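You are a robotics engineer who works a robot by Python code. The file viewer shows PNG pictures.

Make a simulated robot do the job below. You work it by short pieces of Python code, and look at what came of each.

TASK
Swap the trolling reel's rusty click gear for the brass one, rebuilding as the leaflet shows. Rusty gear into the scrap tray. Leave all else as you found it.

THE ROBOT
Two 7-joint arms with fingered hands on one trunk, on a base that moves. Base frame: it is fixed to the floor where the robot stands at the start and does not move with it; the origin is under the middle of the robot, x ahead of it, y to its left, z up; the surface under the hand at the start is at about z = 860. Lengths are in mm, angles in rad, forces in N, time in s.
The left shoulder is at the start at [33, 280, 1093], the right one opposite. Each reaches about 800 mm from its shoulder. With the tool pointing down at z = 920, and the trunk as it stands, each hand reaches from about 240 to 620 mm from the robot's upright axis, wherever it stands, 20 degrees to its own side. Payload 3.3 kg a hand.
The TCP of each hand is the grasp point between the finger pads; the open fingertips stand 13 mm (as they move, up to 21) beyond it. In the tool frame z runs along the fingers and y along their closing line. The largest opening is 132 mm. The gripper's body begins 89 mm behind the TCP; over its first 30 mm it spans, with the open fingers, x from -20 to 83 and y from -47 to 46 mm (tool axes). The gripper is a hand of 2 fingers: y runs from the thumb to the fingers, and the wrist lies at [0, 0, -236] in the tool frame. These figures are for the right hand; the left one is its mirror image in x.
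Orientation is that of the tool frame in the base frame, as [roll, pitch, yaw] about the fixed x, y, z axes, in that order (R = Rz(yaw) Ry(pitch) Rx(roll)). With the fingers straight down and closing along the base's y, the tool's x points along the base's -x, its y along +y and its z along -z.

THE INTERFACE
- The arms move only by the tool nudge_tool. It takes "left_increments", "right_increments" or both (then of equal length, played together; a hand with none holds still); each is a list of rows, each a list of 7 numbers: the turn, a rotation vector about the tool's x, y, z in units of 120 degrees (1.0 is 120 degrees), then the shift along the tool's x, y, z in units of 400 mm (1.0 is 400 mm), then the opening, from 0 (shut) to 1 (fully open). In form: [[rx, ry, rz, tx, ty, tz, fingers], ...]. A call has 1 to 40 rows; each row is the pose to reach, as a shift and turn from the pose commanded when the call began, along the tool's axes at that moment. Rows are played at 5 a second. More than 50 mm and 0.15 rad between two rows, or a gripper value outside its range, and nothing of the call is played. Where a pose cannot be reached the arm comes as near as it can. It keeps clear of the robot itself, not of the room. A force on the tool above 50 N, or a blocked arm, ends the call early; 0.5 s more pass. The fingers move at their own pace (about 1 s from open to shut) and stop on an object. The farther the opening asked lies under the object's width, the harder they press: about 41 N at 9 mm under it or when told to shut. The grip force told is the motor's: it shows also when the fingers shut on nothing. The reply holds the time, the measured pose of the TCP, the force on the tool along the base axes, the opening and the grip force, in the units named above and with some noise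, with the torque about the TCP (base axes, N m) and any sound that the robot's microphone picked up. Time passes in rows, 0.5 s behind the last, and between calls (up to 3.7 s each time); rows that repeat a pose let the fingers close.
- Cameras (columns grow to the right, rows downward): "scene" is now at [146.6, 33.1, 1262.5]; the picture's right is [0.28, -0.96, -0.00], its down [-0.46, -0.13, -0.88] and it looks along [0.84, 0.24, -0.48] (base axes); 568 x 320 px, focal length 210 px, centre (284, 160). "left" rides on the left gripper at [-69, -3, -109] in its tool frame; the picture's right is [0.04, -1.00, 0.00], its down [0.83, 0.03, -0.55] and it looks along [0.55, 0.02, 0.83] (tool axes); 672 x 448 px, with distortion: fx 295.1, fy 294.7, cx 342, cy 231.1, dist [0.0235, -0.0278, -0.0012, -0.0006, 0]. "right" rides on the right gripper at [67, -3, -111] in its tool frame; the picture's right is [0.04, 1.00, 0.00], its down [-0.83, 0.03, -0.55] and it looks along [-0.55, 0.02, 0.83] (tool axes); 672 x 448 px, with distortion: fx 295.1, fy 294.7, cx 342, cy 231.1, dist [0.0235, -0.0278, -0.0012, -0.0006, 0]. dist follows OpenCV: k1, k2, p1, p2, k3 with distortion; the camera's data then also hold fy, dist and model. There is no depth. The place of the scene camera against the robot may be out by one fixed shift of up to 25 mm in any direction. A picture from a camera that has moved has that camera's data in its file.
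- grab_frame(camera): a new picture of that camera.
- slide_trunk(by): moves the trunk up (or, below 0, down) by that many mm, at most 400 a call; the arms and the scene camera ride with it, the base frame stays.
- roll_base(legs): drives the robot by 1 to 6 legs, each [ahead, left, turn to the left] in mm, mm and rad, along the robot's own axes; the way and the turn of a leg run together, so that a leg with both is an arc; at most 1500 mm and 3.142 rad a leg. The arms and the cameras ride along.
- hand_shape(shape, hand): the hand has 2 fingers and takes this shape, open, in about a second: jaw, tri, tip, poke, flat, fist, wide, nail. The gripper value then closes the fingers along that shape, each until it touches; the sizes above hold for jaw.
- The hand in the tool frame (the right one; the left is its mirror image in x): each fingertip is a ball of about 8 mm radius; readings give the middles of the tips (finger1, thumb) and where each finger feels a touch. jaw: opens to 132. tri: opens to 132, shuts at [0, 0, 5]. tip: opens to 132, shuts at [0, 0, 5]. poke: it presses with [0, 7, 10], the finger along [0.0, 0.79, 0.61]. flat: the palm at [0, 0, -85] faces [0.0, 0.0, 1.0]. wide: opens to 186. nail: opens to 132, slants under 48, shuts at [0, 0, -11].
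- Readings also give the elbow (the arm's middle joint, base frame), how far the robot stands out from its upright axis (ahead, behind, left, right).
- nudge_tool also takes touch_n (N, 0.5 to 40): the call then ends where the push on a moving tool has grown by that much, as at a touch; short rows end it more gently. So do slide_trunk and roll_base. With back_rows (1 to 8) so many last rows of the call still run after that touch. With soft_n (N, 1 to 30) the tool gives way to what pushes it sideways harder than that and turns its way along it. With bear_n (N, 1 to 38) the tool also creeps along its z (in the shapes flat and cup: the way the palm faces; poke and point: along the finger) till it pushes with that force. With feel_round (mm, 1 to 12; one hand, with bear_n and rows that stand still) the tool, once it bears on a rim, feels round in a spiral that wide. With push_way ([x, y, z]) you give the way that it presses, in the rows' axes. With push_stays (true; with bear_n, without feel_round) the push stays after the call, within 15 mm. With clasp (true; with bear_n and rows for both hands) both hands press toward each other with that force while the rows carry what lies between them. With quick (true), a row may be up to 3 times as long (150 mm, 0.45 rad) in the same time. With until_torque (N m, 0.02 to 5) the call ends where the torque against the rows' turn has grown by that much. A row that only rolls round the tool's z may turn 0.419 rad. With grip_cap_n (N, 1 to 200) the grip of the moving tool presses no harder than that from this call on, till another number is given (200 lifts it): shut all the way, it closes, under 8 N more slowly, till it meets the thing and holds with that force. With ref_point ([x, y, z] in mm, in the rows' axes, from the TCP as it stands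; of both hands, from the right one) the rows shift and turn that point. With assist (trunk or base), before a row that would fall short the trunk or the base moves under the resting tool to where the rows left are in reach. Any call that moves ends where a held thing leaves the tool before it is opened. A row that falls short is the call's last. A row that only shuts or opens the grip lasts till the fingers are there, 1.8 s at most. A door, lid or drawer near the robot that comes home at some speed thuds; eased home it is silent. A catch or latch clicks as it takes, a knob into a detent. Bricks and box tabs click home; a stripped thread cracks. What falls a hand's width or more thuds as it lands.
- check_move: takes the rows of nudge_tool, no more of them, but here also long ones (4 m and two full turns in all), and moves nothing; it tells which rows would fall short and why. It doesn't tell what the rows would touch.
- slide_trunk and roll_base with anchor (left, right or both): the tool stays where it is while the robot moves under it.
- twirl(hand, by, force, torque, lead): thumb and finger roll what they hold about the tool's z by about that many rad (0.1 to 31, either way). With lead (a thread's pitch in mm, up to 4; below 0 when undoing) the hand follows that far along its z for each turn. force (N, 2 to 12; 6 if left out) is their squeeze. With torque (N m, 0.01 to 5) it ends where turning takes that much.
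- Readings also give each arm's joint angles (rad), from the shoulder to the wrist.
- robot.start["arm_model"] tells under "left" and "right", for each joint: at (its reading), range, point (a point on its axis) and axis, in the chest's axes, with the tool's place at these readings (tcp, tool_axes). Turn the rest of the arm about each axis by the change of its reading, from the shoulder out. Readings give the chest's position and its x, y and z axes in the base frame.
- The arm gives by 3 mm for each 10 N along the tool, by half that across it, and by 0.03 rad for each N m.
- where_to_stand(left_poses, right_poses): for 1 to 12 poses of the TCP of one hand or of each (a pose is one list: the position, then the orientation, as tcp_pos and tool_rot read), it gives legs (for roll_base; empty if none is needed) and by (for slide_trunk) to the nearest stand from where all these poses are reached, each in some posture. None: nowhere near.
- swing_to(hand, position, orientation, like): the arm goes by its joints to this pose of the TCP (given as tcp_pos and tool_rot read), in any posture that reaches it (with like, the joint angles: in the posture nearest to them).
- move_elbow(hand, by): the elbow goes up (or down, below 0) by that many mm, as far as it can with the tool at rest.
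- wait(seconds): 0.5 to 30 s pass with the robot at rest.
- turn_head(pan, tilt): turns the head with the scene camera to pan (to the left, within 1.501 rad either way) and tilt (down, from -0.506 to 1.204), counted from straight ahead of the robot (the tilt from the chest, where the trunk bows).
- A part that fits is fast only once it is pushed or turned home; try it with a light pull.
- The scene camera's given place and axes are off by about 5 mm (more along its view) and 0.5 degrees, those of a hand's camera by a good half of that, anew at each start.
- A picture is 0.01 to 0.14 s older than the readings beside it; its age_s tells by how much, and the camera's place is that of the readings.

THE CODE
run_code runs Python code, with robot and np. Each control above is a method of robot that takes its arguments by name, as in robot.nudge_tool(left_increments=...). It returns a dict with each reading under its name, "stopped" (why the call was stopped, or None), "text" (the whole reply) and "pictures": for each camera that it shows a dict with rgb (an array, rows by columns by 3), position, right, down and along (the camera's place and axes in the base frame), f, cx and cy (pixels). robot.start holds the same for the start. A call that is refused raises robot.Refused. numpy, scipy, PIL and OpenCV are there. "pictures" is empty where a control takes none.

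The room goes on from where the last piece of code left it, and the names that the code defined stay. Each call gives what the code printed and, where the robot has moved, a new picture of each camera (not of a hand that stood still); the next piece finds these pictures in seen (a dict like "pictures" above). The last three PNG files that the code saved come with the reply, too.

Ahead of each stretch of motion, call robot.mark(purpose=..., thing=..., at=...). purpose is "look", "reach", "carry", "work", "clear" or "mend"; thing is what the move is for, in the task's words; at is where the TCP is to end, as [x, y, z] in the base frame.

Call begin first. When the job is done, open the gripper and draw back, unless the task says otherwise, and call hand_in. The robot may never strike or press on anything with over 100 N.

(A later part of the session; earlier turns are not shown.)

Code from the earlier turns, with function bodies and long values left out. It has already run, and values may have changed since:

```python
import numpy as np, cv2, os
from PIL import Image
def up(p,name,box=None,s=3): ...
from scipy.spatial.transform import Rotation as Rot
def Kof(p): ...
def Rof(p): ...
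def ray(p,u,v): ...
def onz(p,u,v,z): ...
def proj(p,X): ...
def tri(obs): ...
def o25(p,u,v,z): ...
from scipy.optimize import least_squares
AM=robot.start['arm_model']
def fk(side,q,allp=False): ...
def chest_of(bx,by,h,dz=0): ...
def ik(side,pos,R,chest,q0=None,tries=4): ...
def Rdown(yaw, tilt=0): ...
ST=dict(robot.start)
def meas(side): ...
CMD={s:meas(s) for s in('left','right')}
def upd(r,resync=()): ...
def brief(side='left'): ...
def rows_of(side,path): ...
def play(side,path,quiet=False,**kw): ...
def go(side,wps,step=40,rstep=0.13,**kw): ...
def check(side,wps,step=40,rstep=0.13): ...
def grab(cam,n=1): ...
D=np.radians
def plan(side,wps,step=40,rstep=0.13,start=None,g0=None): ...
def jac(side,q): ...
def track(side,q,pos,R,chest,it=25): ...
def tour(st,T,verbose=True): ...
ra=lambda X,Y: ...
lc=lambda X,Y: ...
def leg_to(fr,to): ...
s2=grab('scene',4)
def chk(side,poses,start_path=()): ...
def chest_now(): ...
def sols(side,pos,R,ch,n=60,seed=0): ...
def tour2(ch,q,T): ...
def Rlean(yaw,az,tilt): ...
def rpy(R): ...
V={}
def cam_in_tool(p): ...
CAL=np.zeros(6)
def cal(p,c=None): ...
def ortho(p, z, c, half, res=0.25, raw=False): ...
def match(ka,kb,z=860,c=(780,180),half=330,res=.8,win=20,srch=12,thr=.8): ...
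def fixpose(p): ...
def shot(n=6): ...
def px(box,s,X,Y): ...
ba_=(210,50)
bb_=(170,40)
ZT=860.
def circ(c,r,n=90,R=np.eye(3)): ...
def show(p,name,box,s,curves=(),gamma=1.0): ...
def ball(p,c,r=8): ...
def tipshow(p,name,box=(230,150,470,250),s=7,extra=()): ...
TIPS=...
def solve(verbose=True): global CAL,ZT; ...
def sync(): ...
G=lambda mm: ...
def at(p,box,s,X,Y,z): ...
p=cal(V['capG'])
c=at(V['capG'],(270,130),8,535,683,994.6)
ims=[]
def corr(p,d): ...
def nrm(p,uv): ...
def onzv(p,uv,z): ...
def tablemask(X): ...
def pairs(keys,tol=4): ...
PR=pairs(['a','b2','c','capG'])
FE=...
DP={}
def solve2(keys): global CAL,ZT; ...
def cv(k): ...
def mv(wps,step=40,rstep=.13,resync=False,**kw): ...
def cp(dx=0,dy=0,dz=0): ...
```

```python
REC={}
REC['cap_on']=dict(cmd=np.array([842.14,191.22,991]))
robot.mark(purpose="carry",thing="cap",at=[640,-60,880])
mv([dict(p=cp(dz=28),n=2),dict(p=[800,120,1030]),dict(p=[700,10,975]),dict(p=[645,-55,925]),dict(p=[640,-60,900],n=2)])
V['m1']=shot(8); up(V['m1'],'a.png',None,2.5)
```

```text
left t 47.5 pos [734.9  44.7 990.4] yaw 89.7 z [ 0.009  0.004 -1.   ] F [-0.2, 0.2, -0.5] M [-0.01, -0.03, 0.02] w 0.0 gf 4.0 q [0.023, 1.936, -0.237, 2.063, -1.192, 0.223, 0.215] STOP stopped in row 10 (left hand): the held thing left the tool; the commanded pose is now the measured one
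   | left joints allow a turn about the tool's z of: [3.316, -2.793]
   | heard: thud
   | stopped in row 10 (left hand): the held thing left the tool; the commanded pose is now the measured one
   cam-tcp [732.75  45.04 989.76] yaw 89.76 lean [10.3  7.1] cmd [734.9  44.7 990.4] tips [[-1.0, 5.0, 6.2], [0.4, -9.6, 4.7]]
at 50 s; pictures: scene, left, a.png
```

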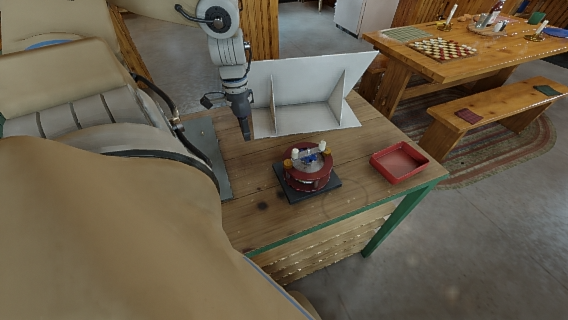

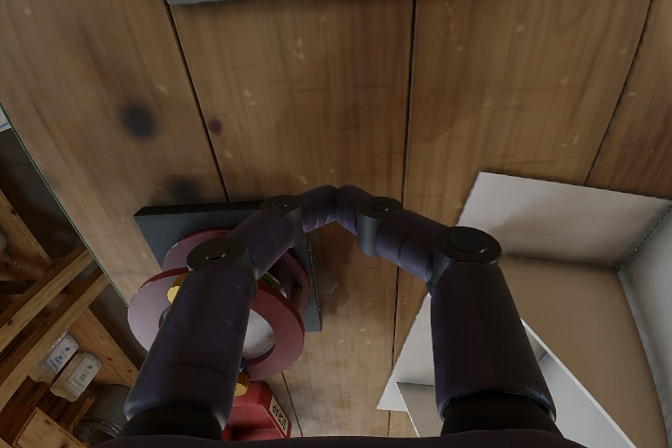

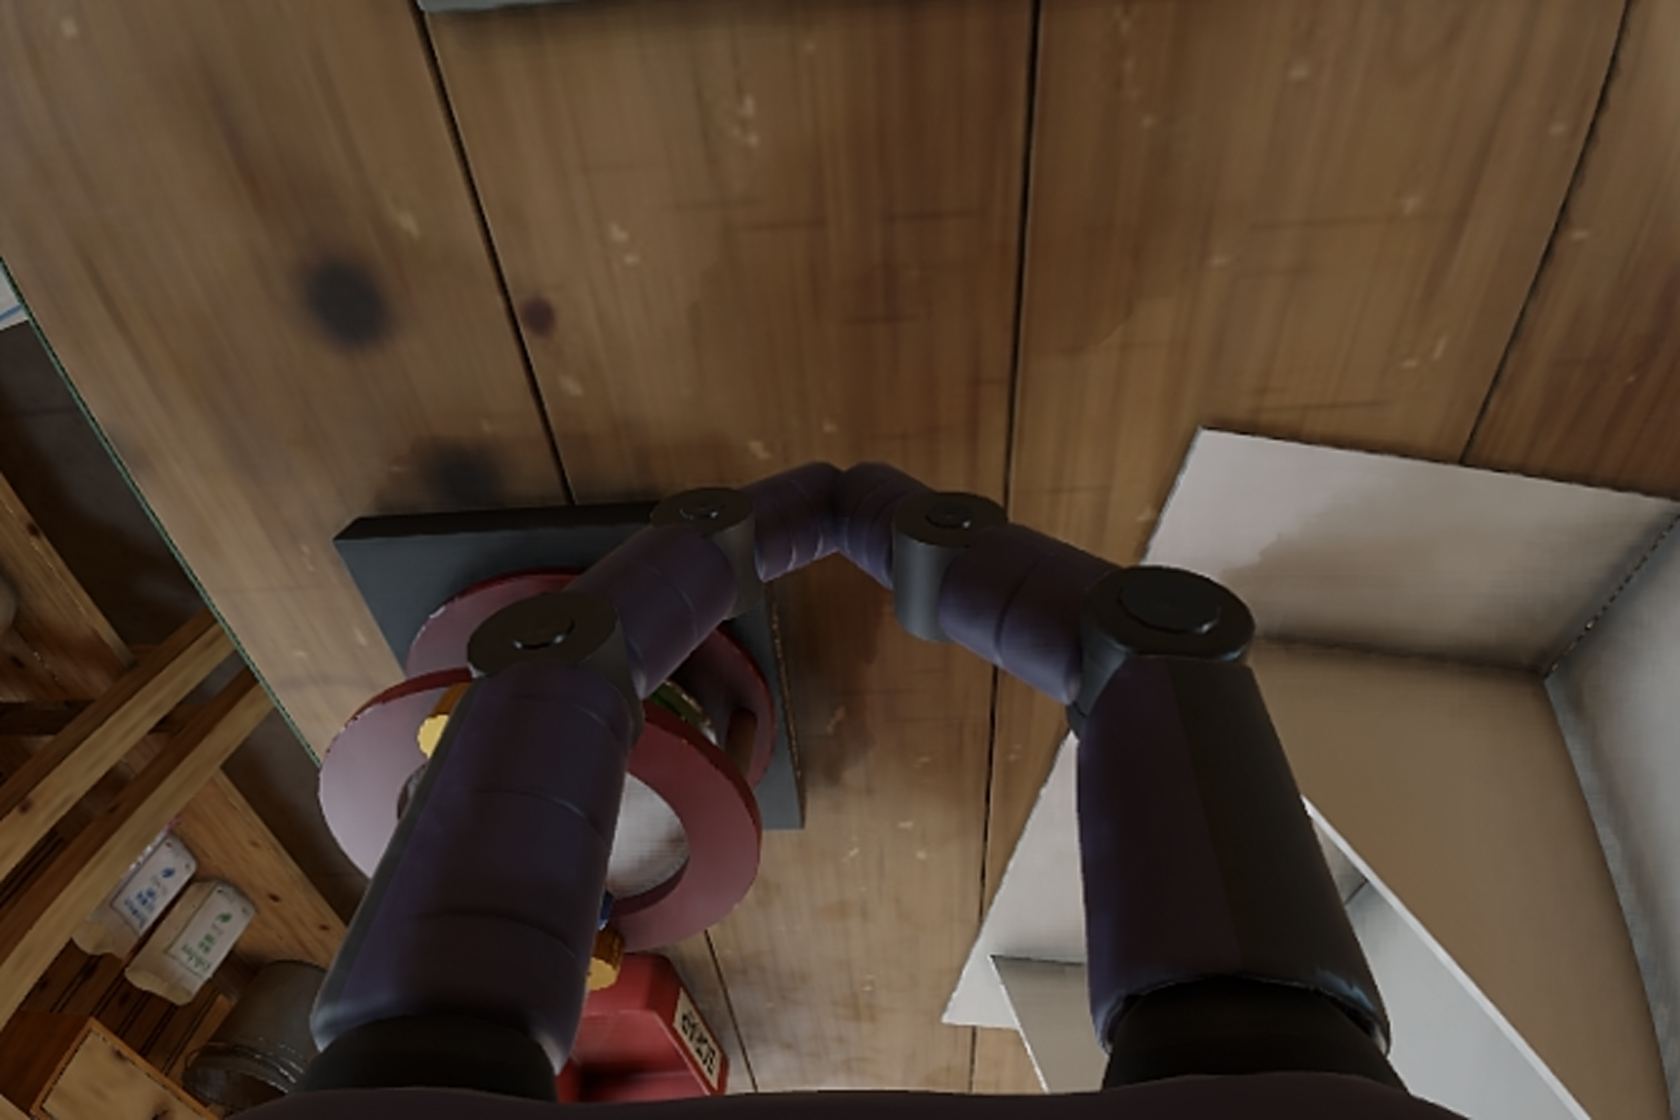

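```python
s3=grab('scene',12); r3=grab('right',8)
up(s3,'a.png',(200,0,568,320),4)
d=np.abs(s3['rgb'].astype(float)-s2['rgb'].astype(float)).sum(2)
Image.fromarray(cv2.resize(np.clip(d*2,0,255).astype(np.uint8),None,fx=2.5,fy=2.5)).save('b.png')
up(r3,'c.png',None,2.5)
```

```text
at 50 s; pictures: a.png, b.png, c.png
```

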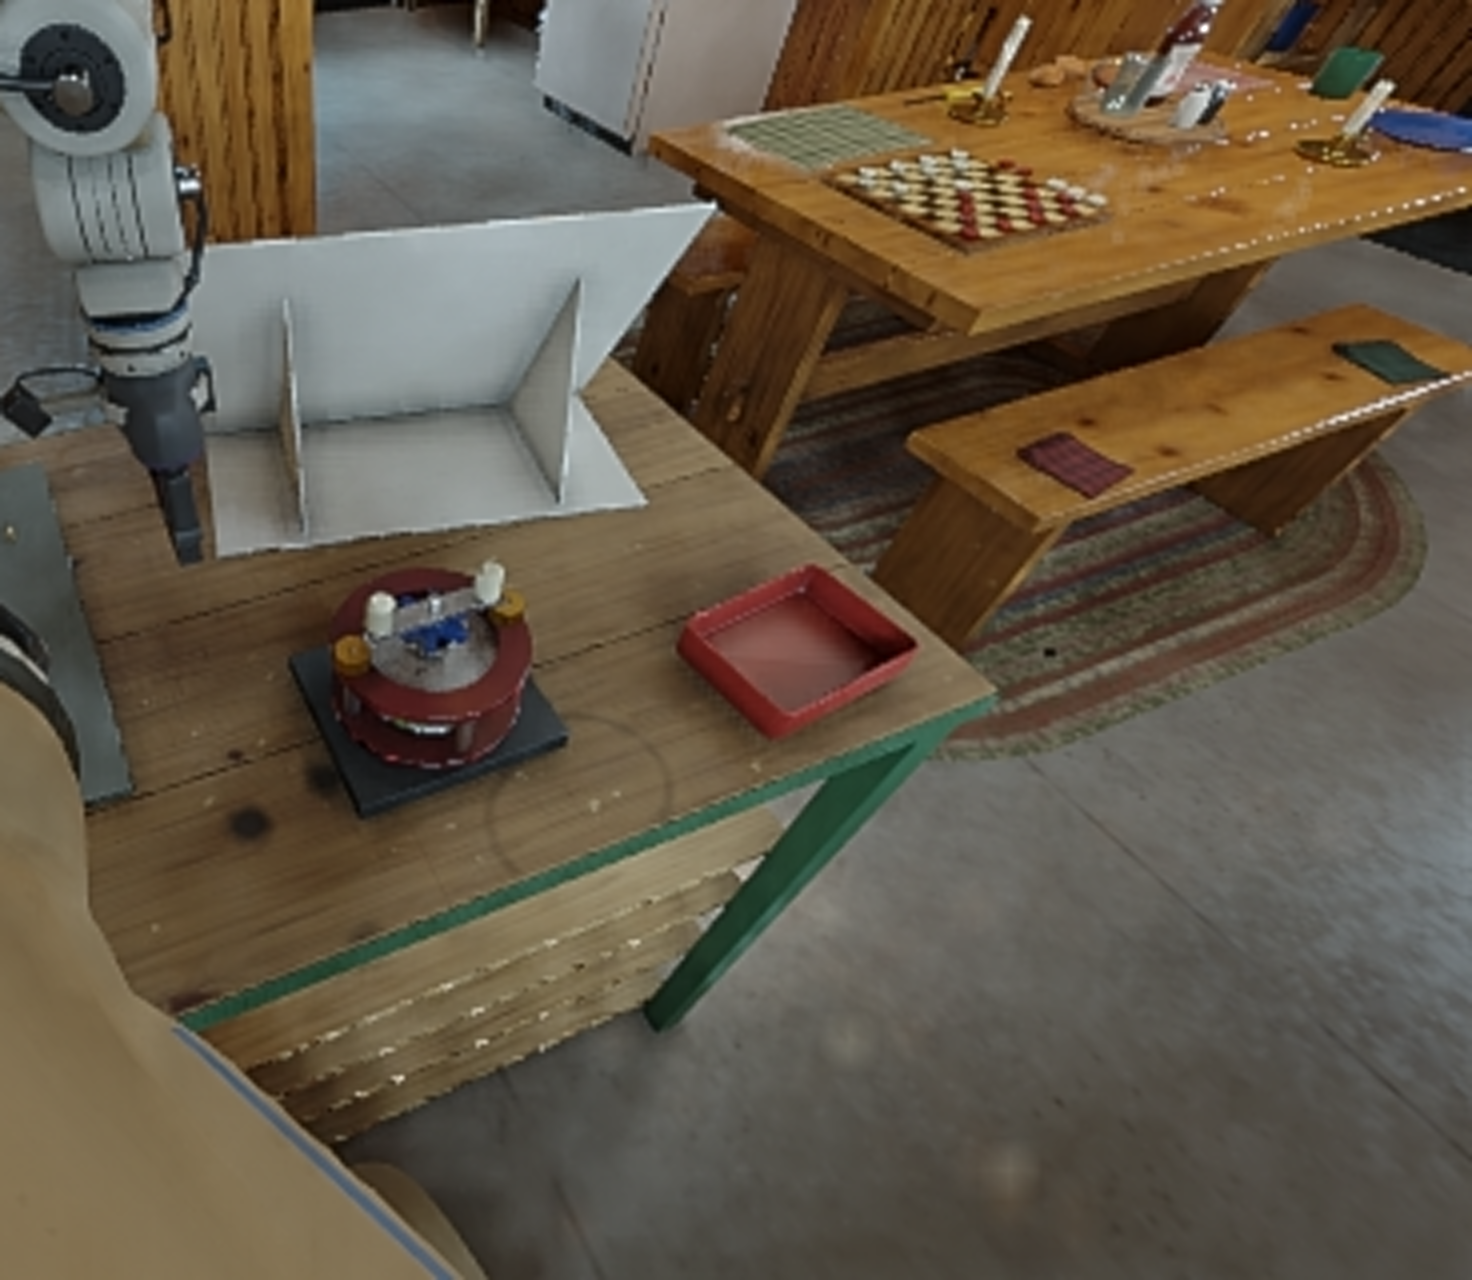

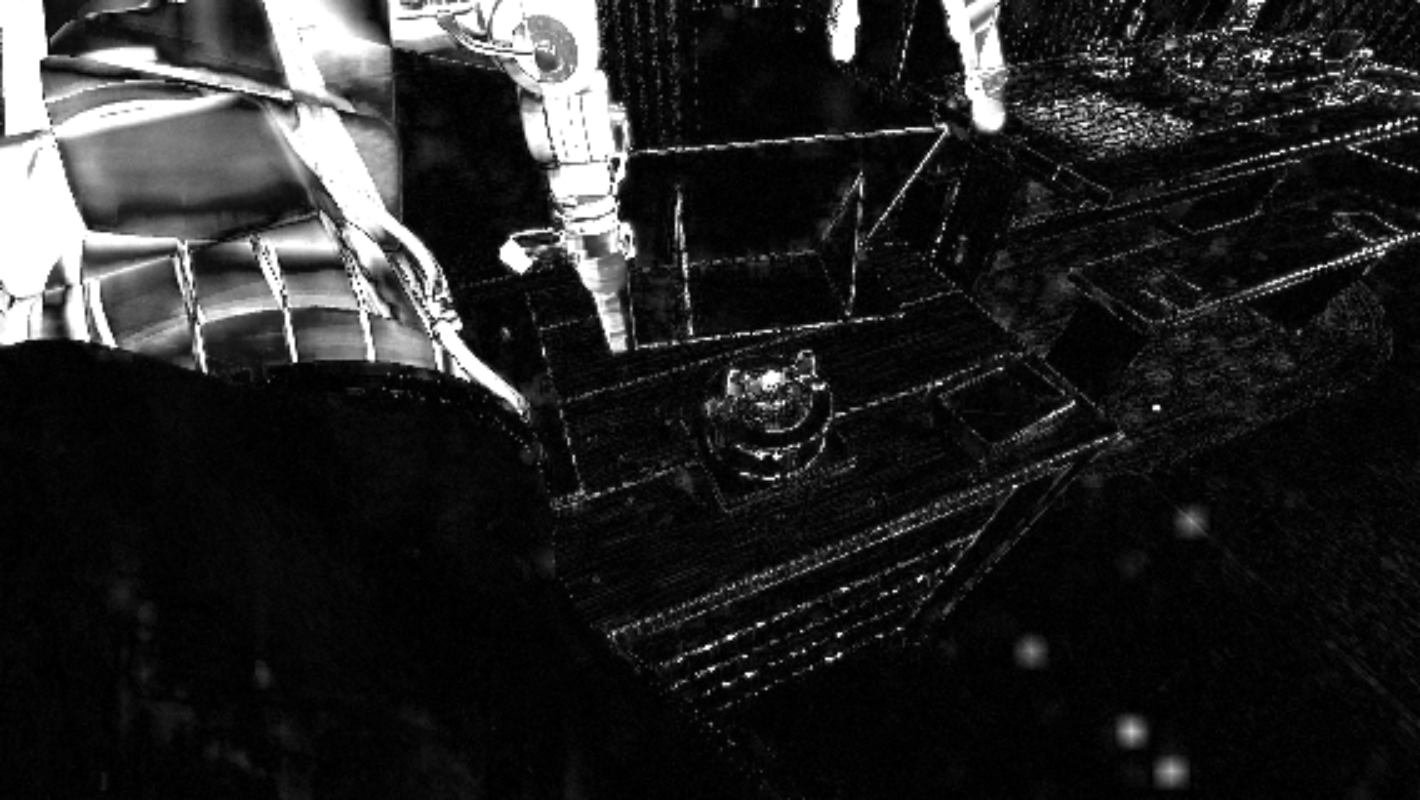

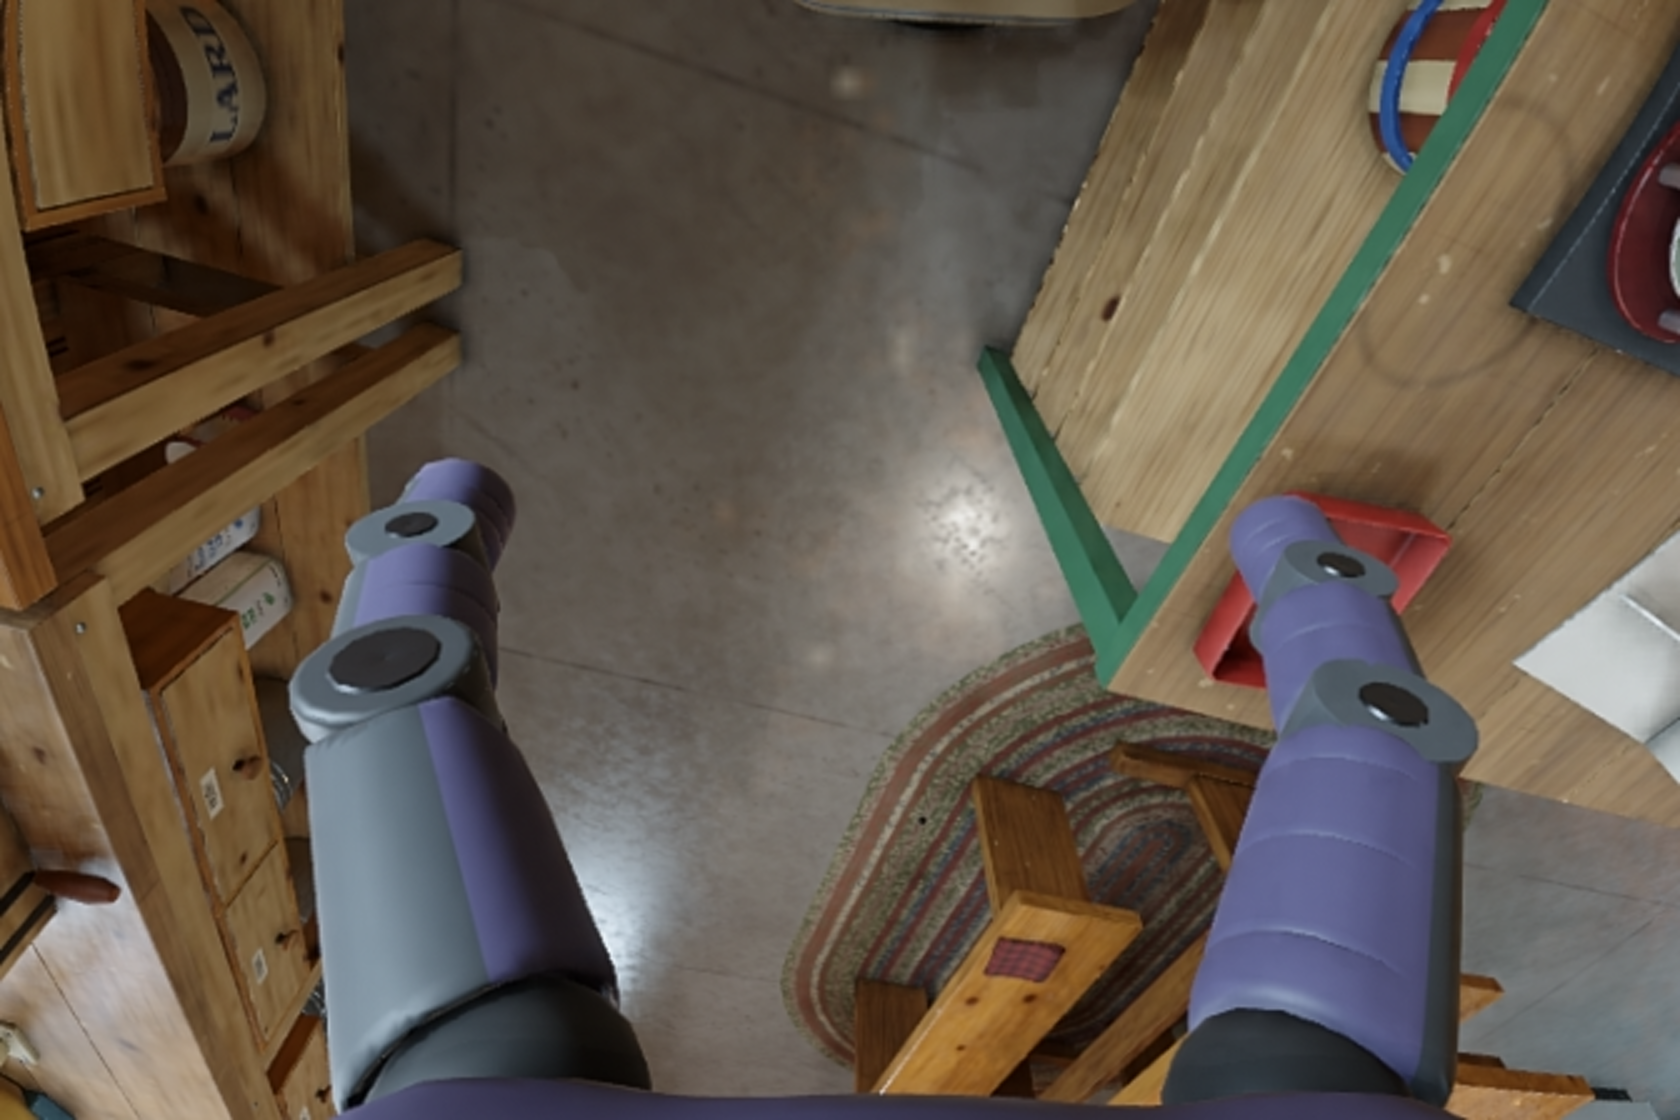

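```python
X,e=tri([(s3,200+1049/4-.4,652/4-.4),(r3,922/2.5-.3,820/2.5-.3)]); print(X,e)
print(onz(s3,200+1049/4-.4,652/4-.4,12),onz(r3,922/2.5-.3,820/2.5-.3,12))
print('bench leg',o25(r3,975,778,5),o25(r3,1062,795,5),'top',[o25(r3,1015,893,z) for z in(420,450)],o25(r3,1140,915,450))
print('table leg',o25(r3,985,350,0),'rug',o25(r3,865,790,0),o25(r3,1080,622,0),o25(r3,785,980,0))
print('dining leg',o25(r3,1112,745,0),'bench legs far',o25(r3,460,250,0),o25(r3,460,335,0))
for side in('left','right'):
  for yaw in(90,180):
    try: print(side,yaw,robot.where_to_stand(**{side+'_poses':[[float(X[0]),float(X[1]),20]+rpy(Rdown(D(yaw)))]})['text'])
    except Exception as ex: print(ex)
up(r3,'a.png',(330,290,430,390),10)
```

```text
[ 669.942 1737.276   84.012] [np.float64(12.645976263296237), np.float64(12.645976263296372)]
[ 628.503 1849.905   12.   ] [ 645.722 1806.162   12.   ]
bench leg [ 566.867 1618.059    5.   ] [ 323.351 1607.893    5.   ] top [array([ 593.266, 1489.154,  420.   ]), array([ 617.248, 1449.247,  450.   ])] [ 348.033 1439.268  450.   ]
table leg [979.335 590.379   0.   ] rug [ 822.243 1755.172    0.   ] [ 539.221 1082.099    0.   ] [ 784.684 2726.395    0.   ]
dining leg [ 284.579 1405.235    0.   ] bench legs far [1869.364  704.254    0.   ] [1866.157  848.39     0.   ]
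left 90 legs: None
by: None
left 180 legs: None
by: None
right 90 legs: None
by: None
right 180 legs: None
by: None
at 50 s; pictures: scene, a.png
```

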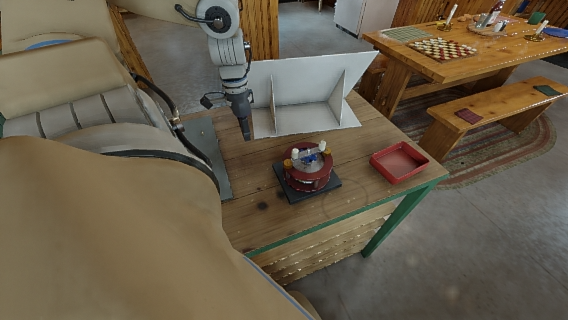

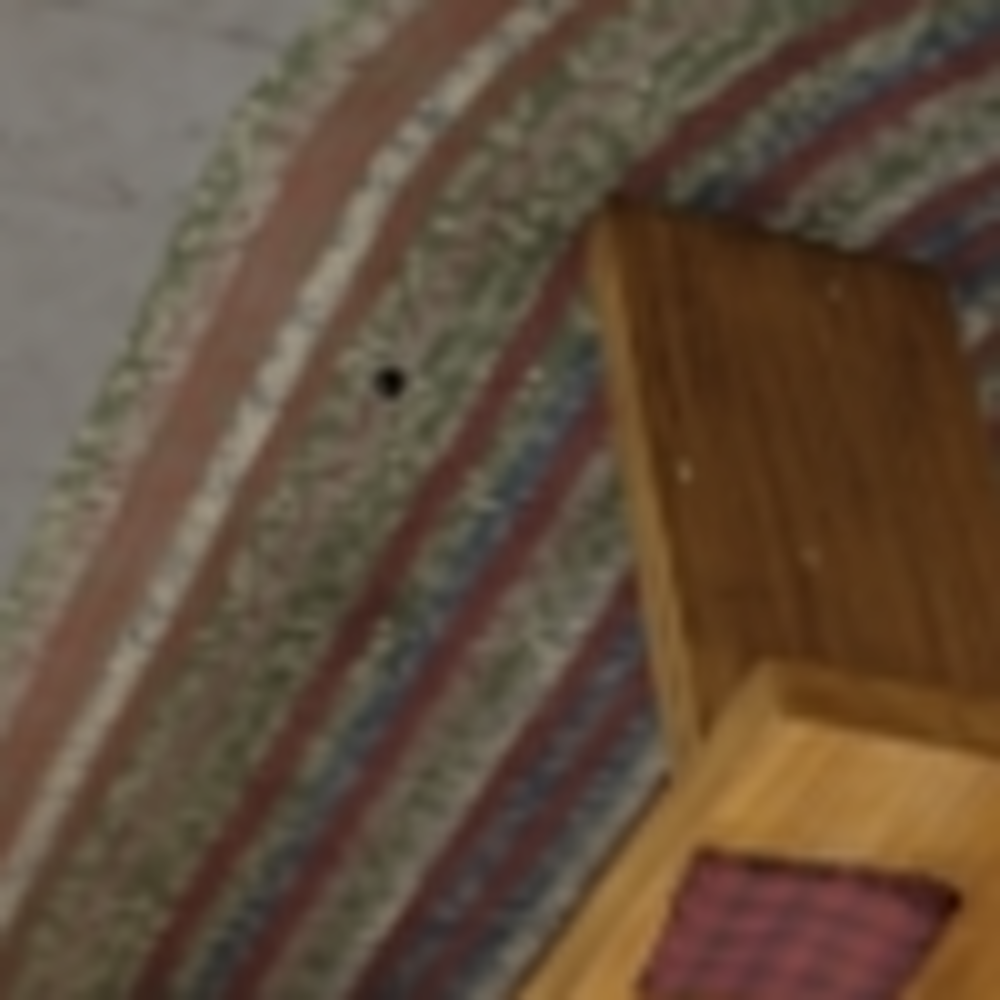

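```python
for side in('left','right'):
  for z in(15,60,120,200):
    for pos,yaw,tl in[((1400,450),90,0),((1400,450),90,30)]:
      try: print(side,z,tl,robot.where_to_stand(**{side+'_poses':[[pos[0],pos[1],z]+rpy(Rdown(D(yaw),D(tl)))]})['text'].replace('\n',' '))
      except Exception as ex: print(ex)
```

```text
left 15 0 legs: [[75.0, -225.0, 0.0], [0.0, 0.0, -1.047]] by: -500.0
left 15 30 legs: None by: None
left 60 0 legs: [[75.0, -225.0, 0.0], [0.0, 0.0, -1.047]] by: -500.0
left 60 30 legs: [[0.0, -225.0, 0.0], [0.0, 0.0, -1.047]] by: -500.0
left 120 0 legs: [[150.0, -225.0, 0.0], [0.0, 0.0, -0.524]] by: -500.0
left 120 30 legs: [[0.0, -300.0, 0.0], [0.0, 0.0, -0.524]] by: -500.0
left 200 0 legs: [[150.0, -300.0, 0.0]] by: -500.0
left 200 30 legs: [[75.0, -300.0, 0.0]] by: -500.0
right 15 0 legs: [[150.0, -75.0, 0.0], [0.0, 0.0, 0.524]] by: -500.0
right 15 30 legs: None by: None
right 60 0 legs: [[150.0, -75.0, 0.0], [0.0, 0.0, 0.524]] by: -500.0
right 60 30 legs: [[75.0, 0.0, 0.0], [0.0, 0.0, 0.524]] by: -500.0
right 120 0 legs: [[150.0, 0.0, 0.0]] by: -500.0
right 120 30 legs: [[150.0, 0.0, 0.0]] by: -500.0
right 200 0 legs: [[75.0, 0.0, 0.0]] by: -500.0
right 200 30 legs: [] by: -500.0
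at 50 s; pictures: scene
```

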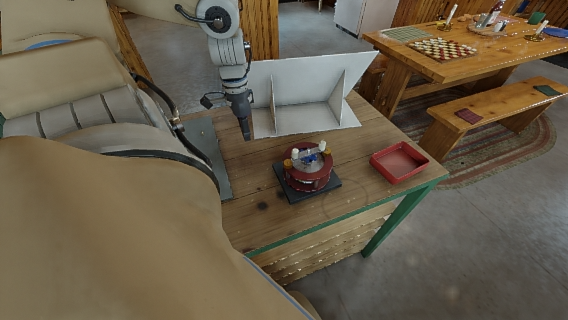

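```python
robot.mark(purpose="mend",thing="cap",at=[700,1780,1080])
w=[dict(p=[800,70,1080],R=Rdown(D(195.6)),g=G(45))]
t=check('left',w,rstep=.145)
if 'short' not in t:
    mv(w,rstep=.145)
    b0=np.array(ST['robot x, y, heading']); b1=np.array([1320,200,D(90)]); b2=np.array([1310,950,D(90)]); b3=np.array([1120,1560,D(90)])
    upd(robot.roll_base(legs=[leg_to(b0,b1),leg_to(b1,b2),leg_to(b2,b3)]),('left','right')); print(ST['text'])
    V['f1']=shot(8); s4=grab('scene',6); up(V['f1'],'a.png',None,2.5)
```

```text
every row is in reach
left fingertips at the last pose, as now bent (base frame): [[798.0, 73.0, 1075.0], [800.0, 65.0, 1077.0]]
left t 52.6 pos [ 799.8   69.  1080.4] yaw -164.3 z [-0.     0.002 -1.   ] F [0.0, 0.3, -0.5] M [-0.03, 0.05, -0.01] w 44.8 gf 0.0 q [-0.005, 2.143, 0.12, 2.258, -1.248, 0.487, 2.386]  
   | left joints allow a turn about the tool's z of: [5.411, -0.524]
   cam-tcp [ 800.48   67.94 1081.98] yaw -164.29 lean [-0.7  0. ] cmd [ 800.   70. 1080.] tips [[0.1, 29.6, 5.8], [0.8, -30.4, 5.8]]
clock: 64.8
left_tcp_pos: [670.9, 1800.4, 1081.9]
left_tool_rot: [3.14, 0.002, 3.137]
left_wrist_force: [-0.1, 0.7, 0.5]
left_moment: [-0.03, -0.01, -0.02]
left_gripper_width: 44.8
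left_finger_force: 0.1
left_shape: jaw
left_fingertips: [[0.0, 30.9, 5.5], [0.8, -30.4, 5.8]]
left_joint angles: [-0.003, 2.143, 0.119, 2.257, -1.248, 0.489, 2.381]
left_elbow: [597.0, 1600.4, 1422.0]
right_tcp_pos: [1224.2, 1941.0, 1208.6]
right_tool_rot: [-3.138, -0.002, -1.579]
right_wrist_force: [0.1, -0.2, 0.3]
right_moment: [-0.04, -0.01, -0.01]
right_gripper_width: 132.0
right_finger_force: 0.1
right_shape: jaw
right_fingertips: [[0.2, 74.4, 4.2], [-0.3, -73.7, 4.6]]
right_joint angles: [2.438, -0.058, -2.054, 1.213, -1.468, 0.972, 1.101]
right_elbow: [1362.5, 1768.1, 1474.0]
trunk travel left (down, up): [-545.0, 216.0]
robot x, y, heading: [1120.8, 1545.1, 1.567]
stands out: [444.0, 295.0, 603.0, 337.0]
chest position: [1117.6, 1552.9, 1263.5]
chest axes: [[0.0068, 0.9999, -0.0137], [-1.0, 0.0067, -0.0019], [-0.0018, 0.0137, 0.9999]]
head pan, tilt: [0.948, 0.848]
at 65 s; pictures: scene, right, left, a.png
```

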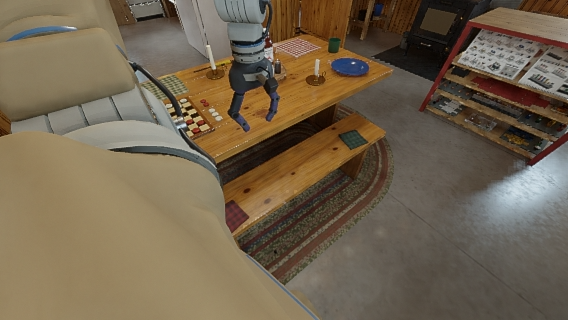

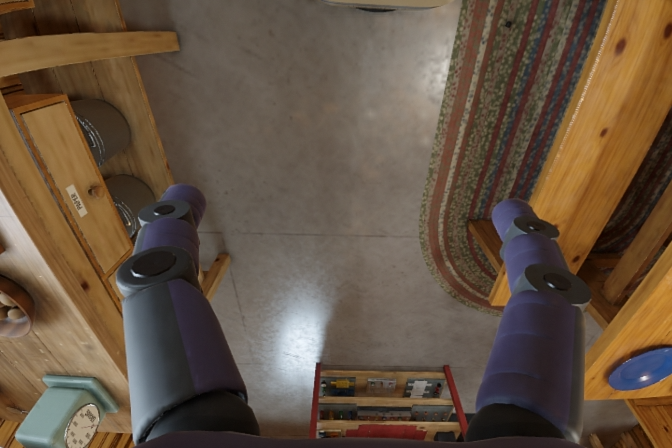

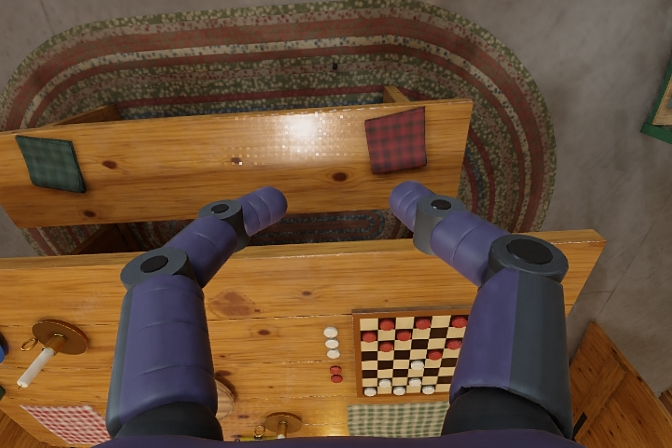

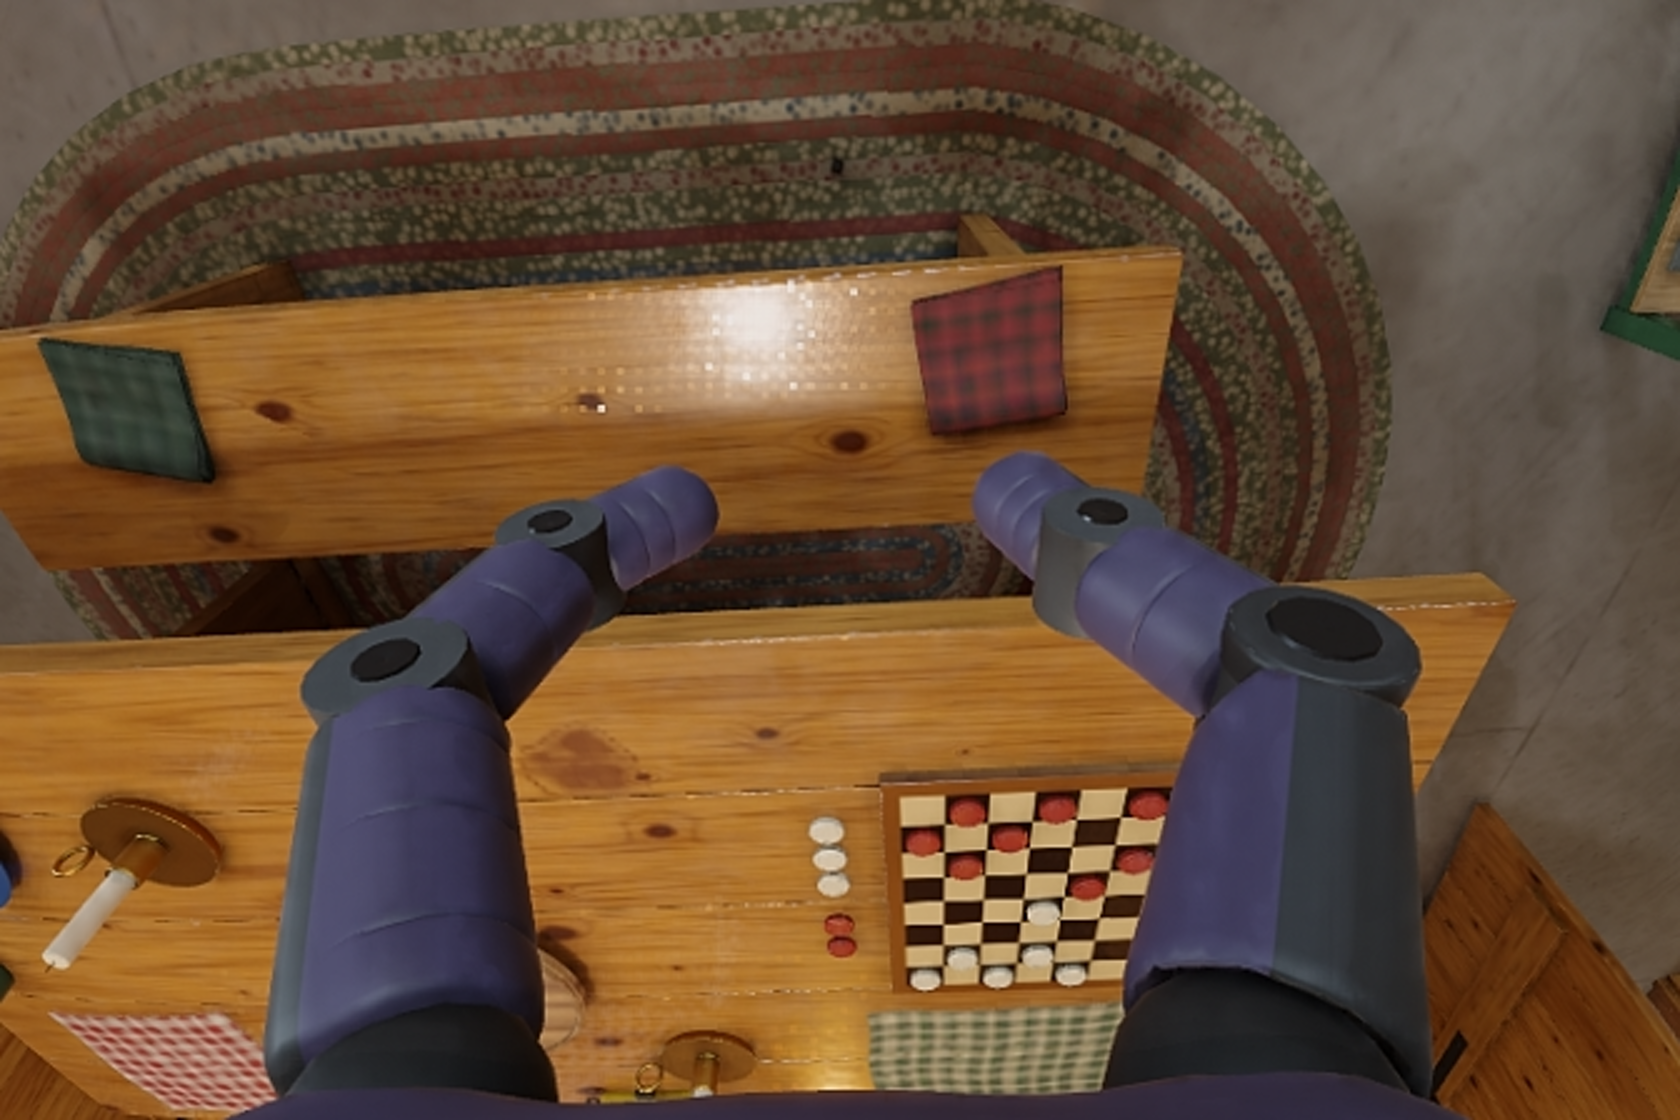

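```python
r4=grab('right',8); p=cal(V['f1'])
print('cap',o25(p,837,165,10),onz(r4,508.5,24,10),tri([(p,837/2.5-.3,165/2.5-.3),(r4,508.5,24)]))
print('bench corner',tri([(p,1181/2.5,250/2.5),(r3,1015/2.5,893/2.5)]), 'edge',[o25(p,u,v,440) for u,v in[(1181,250),(800,280),(100,318)]])
print('bench edge from right',[onz(r4,u,v,440) for u,v in[(617,0),(492,300)]])
print('leg',o25(p,962,215,5),o25(p,985,213,5))
print('dining edge',o25(p,1515,603,750),o25(p,800,640,750))
up(V['f1'],'a.png',(310,42,360,92),16)
for pos in([645,1803,14],):
  for yaw,tl in[(180,0),(180,10),(180,15),(90,0)]:
    print(yaw,tl,robot.where_to_stand(left_poses=[pos+rpy(Rdown(D(yaw),D(tl)))])['text'].replace('\n',' '))
```

```text
cap [ 635.624 1822.237   10.   ] [ 626.537 1818.07    10.   ] (array([ 639.189, 1820.92 ,   38.378]), [np.float64(1.6546839050356896), np.float64(1.6546839050362234)])
bench corner (array([ 587.649, 1487.798,  421.412]), [np.float64(5.908145076975931), np.float64(5.908145076976203)]) edge [array([ 585.619, 1492.698,  440.   ]), array([ 576.336, 1853.811,  440.   ]), array([ 576.408, 2555.591,  440.   ])]
bench edge from right [array([ 569.755, 1767.855,  440.   ]), array([ 567.118, 2781.456,  440.   ])]
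leg [ 563.523 1644.994    5.   ] [ 564.539 1611.776    5.   ]
dining edge [ 389.778 1320.484  750.   ] [ 381.181 1852.74   750.   ]
180 0 legs: [[75.0, 150.0, 0.0]] by: -500.0
180 10 legs: [[150.0, 75.0, 0.0]] by: -500.0
180 15 legs: [[150.0, 75.0, 0.0]] by: -500.0
90 0 legs: [[75.0, 150.0, 0.0]] by: -500.0
at 65 s; pictures: scene, a.png
```

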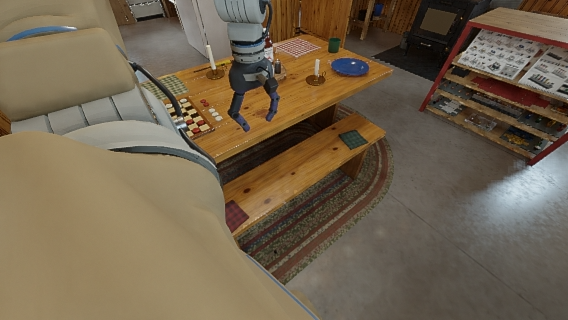

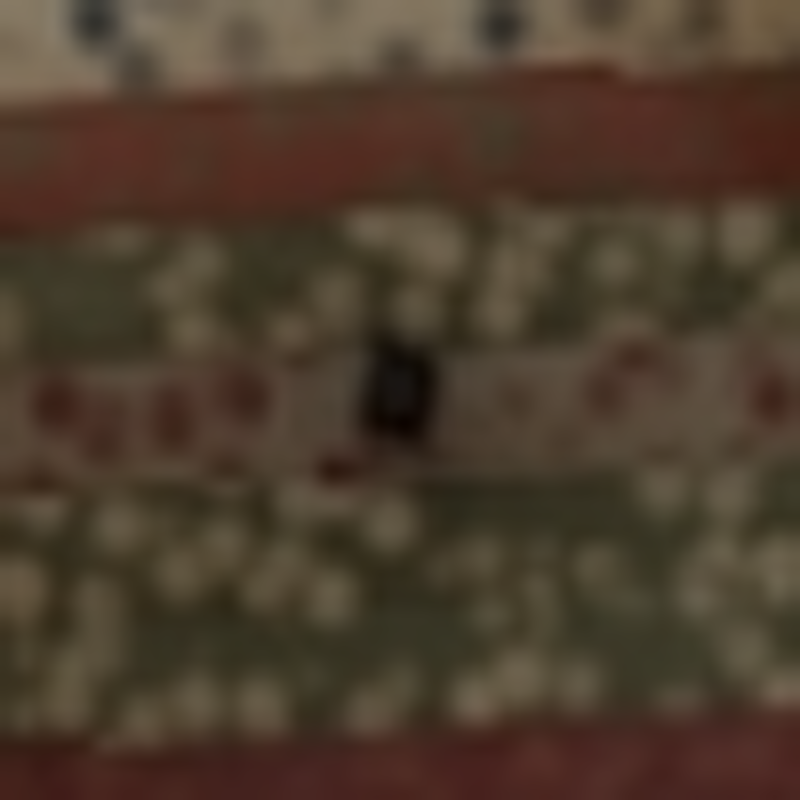

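```python
ch=chest_now(); b=np.array(ST['robot x, y, heading'])
tgt=np.array([b[0]-350,b[1]+200,640]); Rt=Rdown(D(180),D(8))
rg=np.array(AM['left']['range']); rs=np.random.RandomState(1); out=[]
for k in range(80):
    q,e,mg=track('left',np.r_[rs.uniform(-.8,.8),rs.uniform(-.2,.8),rs.uniform(-1.5,1.5),1.2,rs.uniform(-1,1),rs.uniform(-1.5,1.5),rs.uniform(-2.5,2.5)],tgt,Rt,ch,12)
    if e<.003 and not any(np.abs(q-o[0]).max()<.3 for o in out): out.append((q,mg,ch[0]+ch[1]@fk('left',q,True)[2][3]))
for q,mg,el in sorted(out,key=lambda o:-o[2][0]): print(q.round(2),round(mg,2),el.round())
```

```text
[-0.17 -0.31  0.35  1.55  0.81 -1.07 -1.16] 0.09 [ 918. 1546.  983.]
[-0.29 -0.09  0.09  1.58  0.59 -1.2  -0.67] 0.31 [ 863. 1513.  978.]
[-0.34  0.11 -0.03  1.61  0.14 -1.26 -0.06] 0.52 [ 806. 1498.  982.]
[-0.33  0.23 -0.08  1.61 -0.15 -1.26  0.3 ] 0.63 [ 775. 1502.  987.]
[-0.28  0.37 -0.18  1.59 -0.5  -1.22  0.76] 0.78 [ 737. 1520.  994.]
[-0.21  0.49 -0.31  1.57 -0.68 -1.17  1.07] 0.78 [ 709. 1542. 1003.]
[-0.04  0.65 -0.61  1.55 -0.82 -1.05  1.46] 0.64 [ 677. 1582. 1020.]
[ 0.15  0.74 -0.94  1.54 -0.85 -0.94  1.72] 0.62 [ 659. 1621. 1038.]
[ 0.36  0.79 -1.27  1.55 -0.82 -0.84  1.92] 0.65 [ 651. 1656. 1056.]
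at 65 s; pictures: none, as the robot has not moved
```

```python
qh,e,mg=track('left',[-0.34,0.13,-0.04,1.61,0.1,-1.26,0.0],tgt,Rt,ch,6); q0=np.array(ST['left_joint angles']); mn=1e9
for s in np.linspace(0,1,9):
    p,R,pts=fk('left',q0+(qh-q0)*s,True); P_=ch[0]+ch[1]@p; print(round(s,2),P_.round(),(ch[1]@R[:,2]).round(2),'elbow',(ch[0]+ch[1]@pts[3]).round(),'wrist',(ch[0]+ch[1]@pts[5]).round()); mn=min(mn,P_[0])
print(mn)
```

```text
0.0 [ 672. 1797. 1084.] [ 0.    0.01 -1.  ] elbow [ 595. 1602. 1424.] wrist [ 672. 1796. 1320.]
0.12 [ 701. 1872. 1047.] [ 0.2   0.25 -0.95] elbow [ 563. 1606. 1356.] wrist [ 654. 1812. 1271.]
0.25 [ 715. 1938. 1023.] [ 0.3   0.49 -0.82] elbow [ 548. 1603. 1283.] wrist [ 643. 1823. 1217.]
0.38 [ 705. 1988.  996.] [ 0.28  0.68 -0.68] elbow [ 552. 1593. 1209.] wrist [ 640. 1828. 1158.]
0.5 [ 678. 2010.  951.] [ 0.13  0.78 -0.61] elbow [ 574. 1578. 1139.] wrist [ 647. 1826. 1095.]
0.62 [ 650. 1997.  881.] [-0.06  0.77 -0.64] elbow [ 612. 1559. 1078.] wrist [ 665. 1815. 1032.]
0.75 [ 645. 1943.  792.] [-0.22  0.62 -0.76] elbow [ 665. 1537. 1030.] wrist [ 696. 1798.  971.]
0.88 [ 683. 1855.  703.] [-0.25  0.34 -0.9 ] elbow [ 730. 1516.  998.] wrist [ 743. 1773.  916.]
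1.0 [ 771. 1745.  640.] [-0.14  0.   -0.99] elbow [ 801. 1498.  983.] wrist [ 804. 1745.  874.]
645.2908164933757
at 65 s; pictures: none, as the robot has not moved
```

```python
robot.mark(purpose="mend",thing="cap",at=[700,1830,240])
upd(robot.swing_to(hand='left',position=[float(x) for x in tgt],orientation=rpy(Rt),like=[float(x) for x in qh]),('left',)); brief(); print(ST['left_elbow'])
b0=np.array(ST['robot x, y, heading'])
upd(robot.roll_base(legs=[leg_to(b0,np.array([1055,1640,D(90)]))]),('left','right')); brief(); print(ST['left_elbow'],ST['robot x, y, heading'])
upd(robot.slide_trunk(by=-330),('left','right')); print(ST['text'])
V['f2']=shot(8); up(V['f2'],'a.png',None,2.5)
```

```text
left t 68.4 pos [ 772.3 1745.1  640. ] yaw -180.0 z [-0.141  0.002 -0.99 ] F [0.5, 0.8, -0.1] M [0.02, 0.03, -0.04] w 45.2 gf 0.1 q [-0.349, 0.145, -0.044, 1.627, 0.066, -1.269, 0.038]  
[798.0, 1494.2, 984.5]
left t 70.1 pos [ 705.1 1840.   639.9] yaw -179.7 z [-0.14  -0.001 -0.99 ] F [-0.7, 1.2, 0.6] M [-0.02, 0.01, 0.04] w 45.2 gf 0.1 q [-0.347, 0.145, -0.042, 1.627, 0.065, -1.269, 0.038]  
[734.0, 1587.4, 986.4] [1054.3, 1637.6, 1.566]
clock: 74.6
left_tcp_pos: [705.9, 1838.2, 309.9]
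left_tool_rot: [-3.139, -0.14, -3.137]
left_wrist_force: [-0.5, -0.2, -0.5]
left_moment: [0.04, -0.01, 0.01]
left_gripper_width: 45.2
left_finger_force: 0.0
left_shape: jaw
left_fingertips: [[0.0, 30.9, 5.5], [0.8, -30.4, 5.8]]
left_joint angles: [-0.293, 0.152, -0.037, 1.702, 0.061, -1.239, 0.052]
left_elbow: [732.2, 1593.0, 667.7]
right_tcp_pos: [1158.6, 2035.1, 877.3]
right_tool_rot: [-3.136, -0.001, -1.575]
right_wrist_force: [0.0, -0.1, -0.1]
right_moment: [0.01, 0.0, 0.01]
right_gripper_width: 132.0
right_finger_force: 0.1
right_shape: jaw
right_fingertips: [[0.2, 74.4, 4.2], [-0.3, -73.7, 4.6]]
right_joint angles: [2.623, 0.035, -1.909, 1.421, -1.464, 0.906, 1.276]
right_elbow: [1319.5, 1889.4, 1150.4]
trunk travel left (down, up): [-215.0, 546.0]
robot x, y, heading: [1054.5, 1637.3, 1.566]
stands out: [442.0, 309.0, 375.0, 340.0]
chest position: [1055.0, 1678.8, 934.9]
chest axes: [[0.0045, 0.9844, -0.176], [-1.0, 0.0044, -0.0009], [-0.0001, 0.176, 0.9844]]
head pan, tilt: [0.948, 0.848]
at 75 s; pictures: scene, right, left, a.png
```

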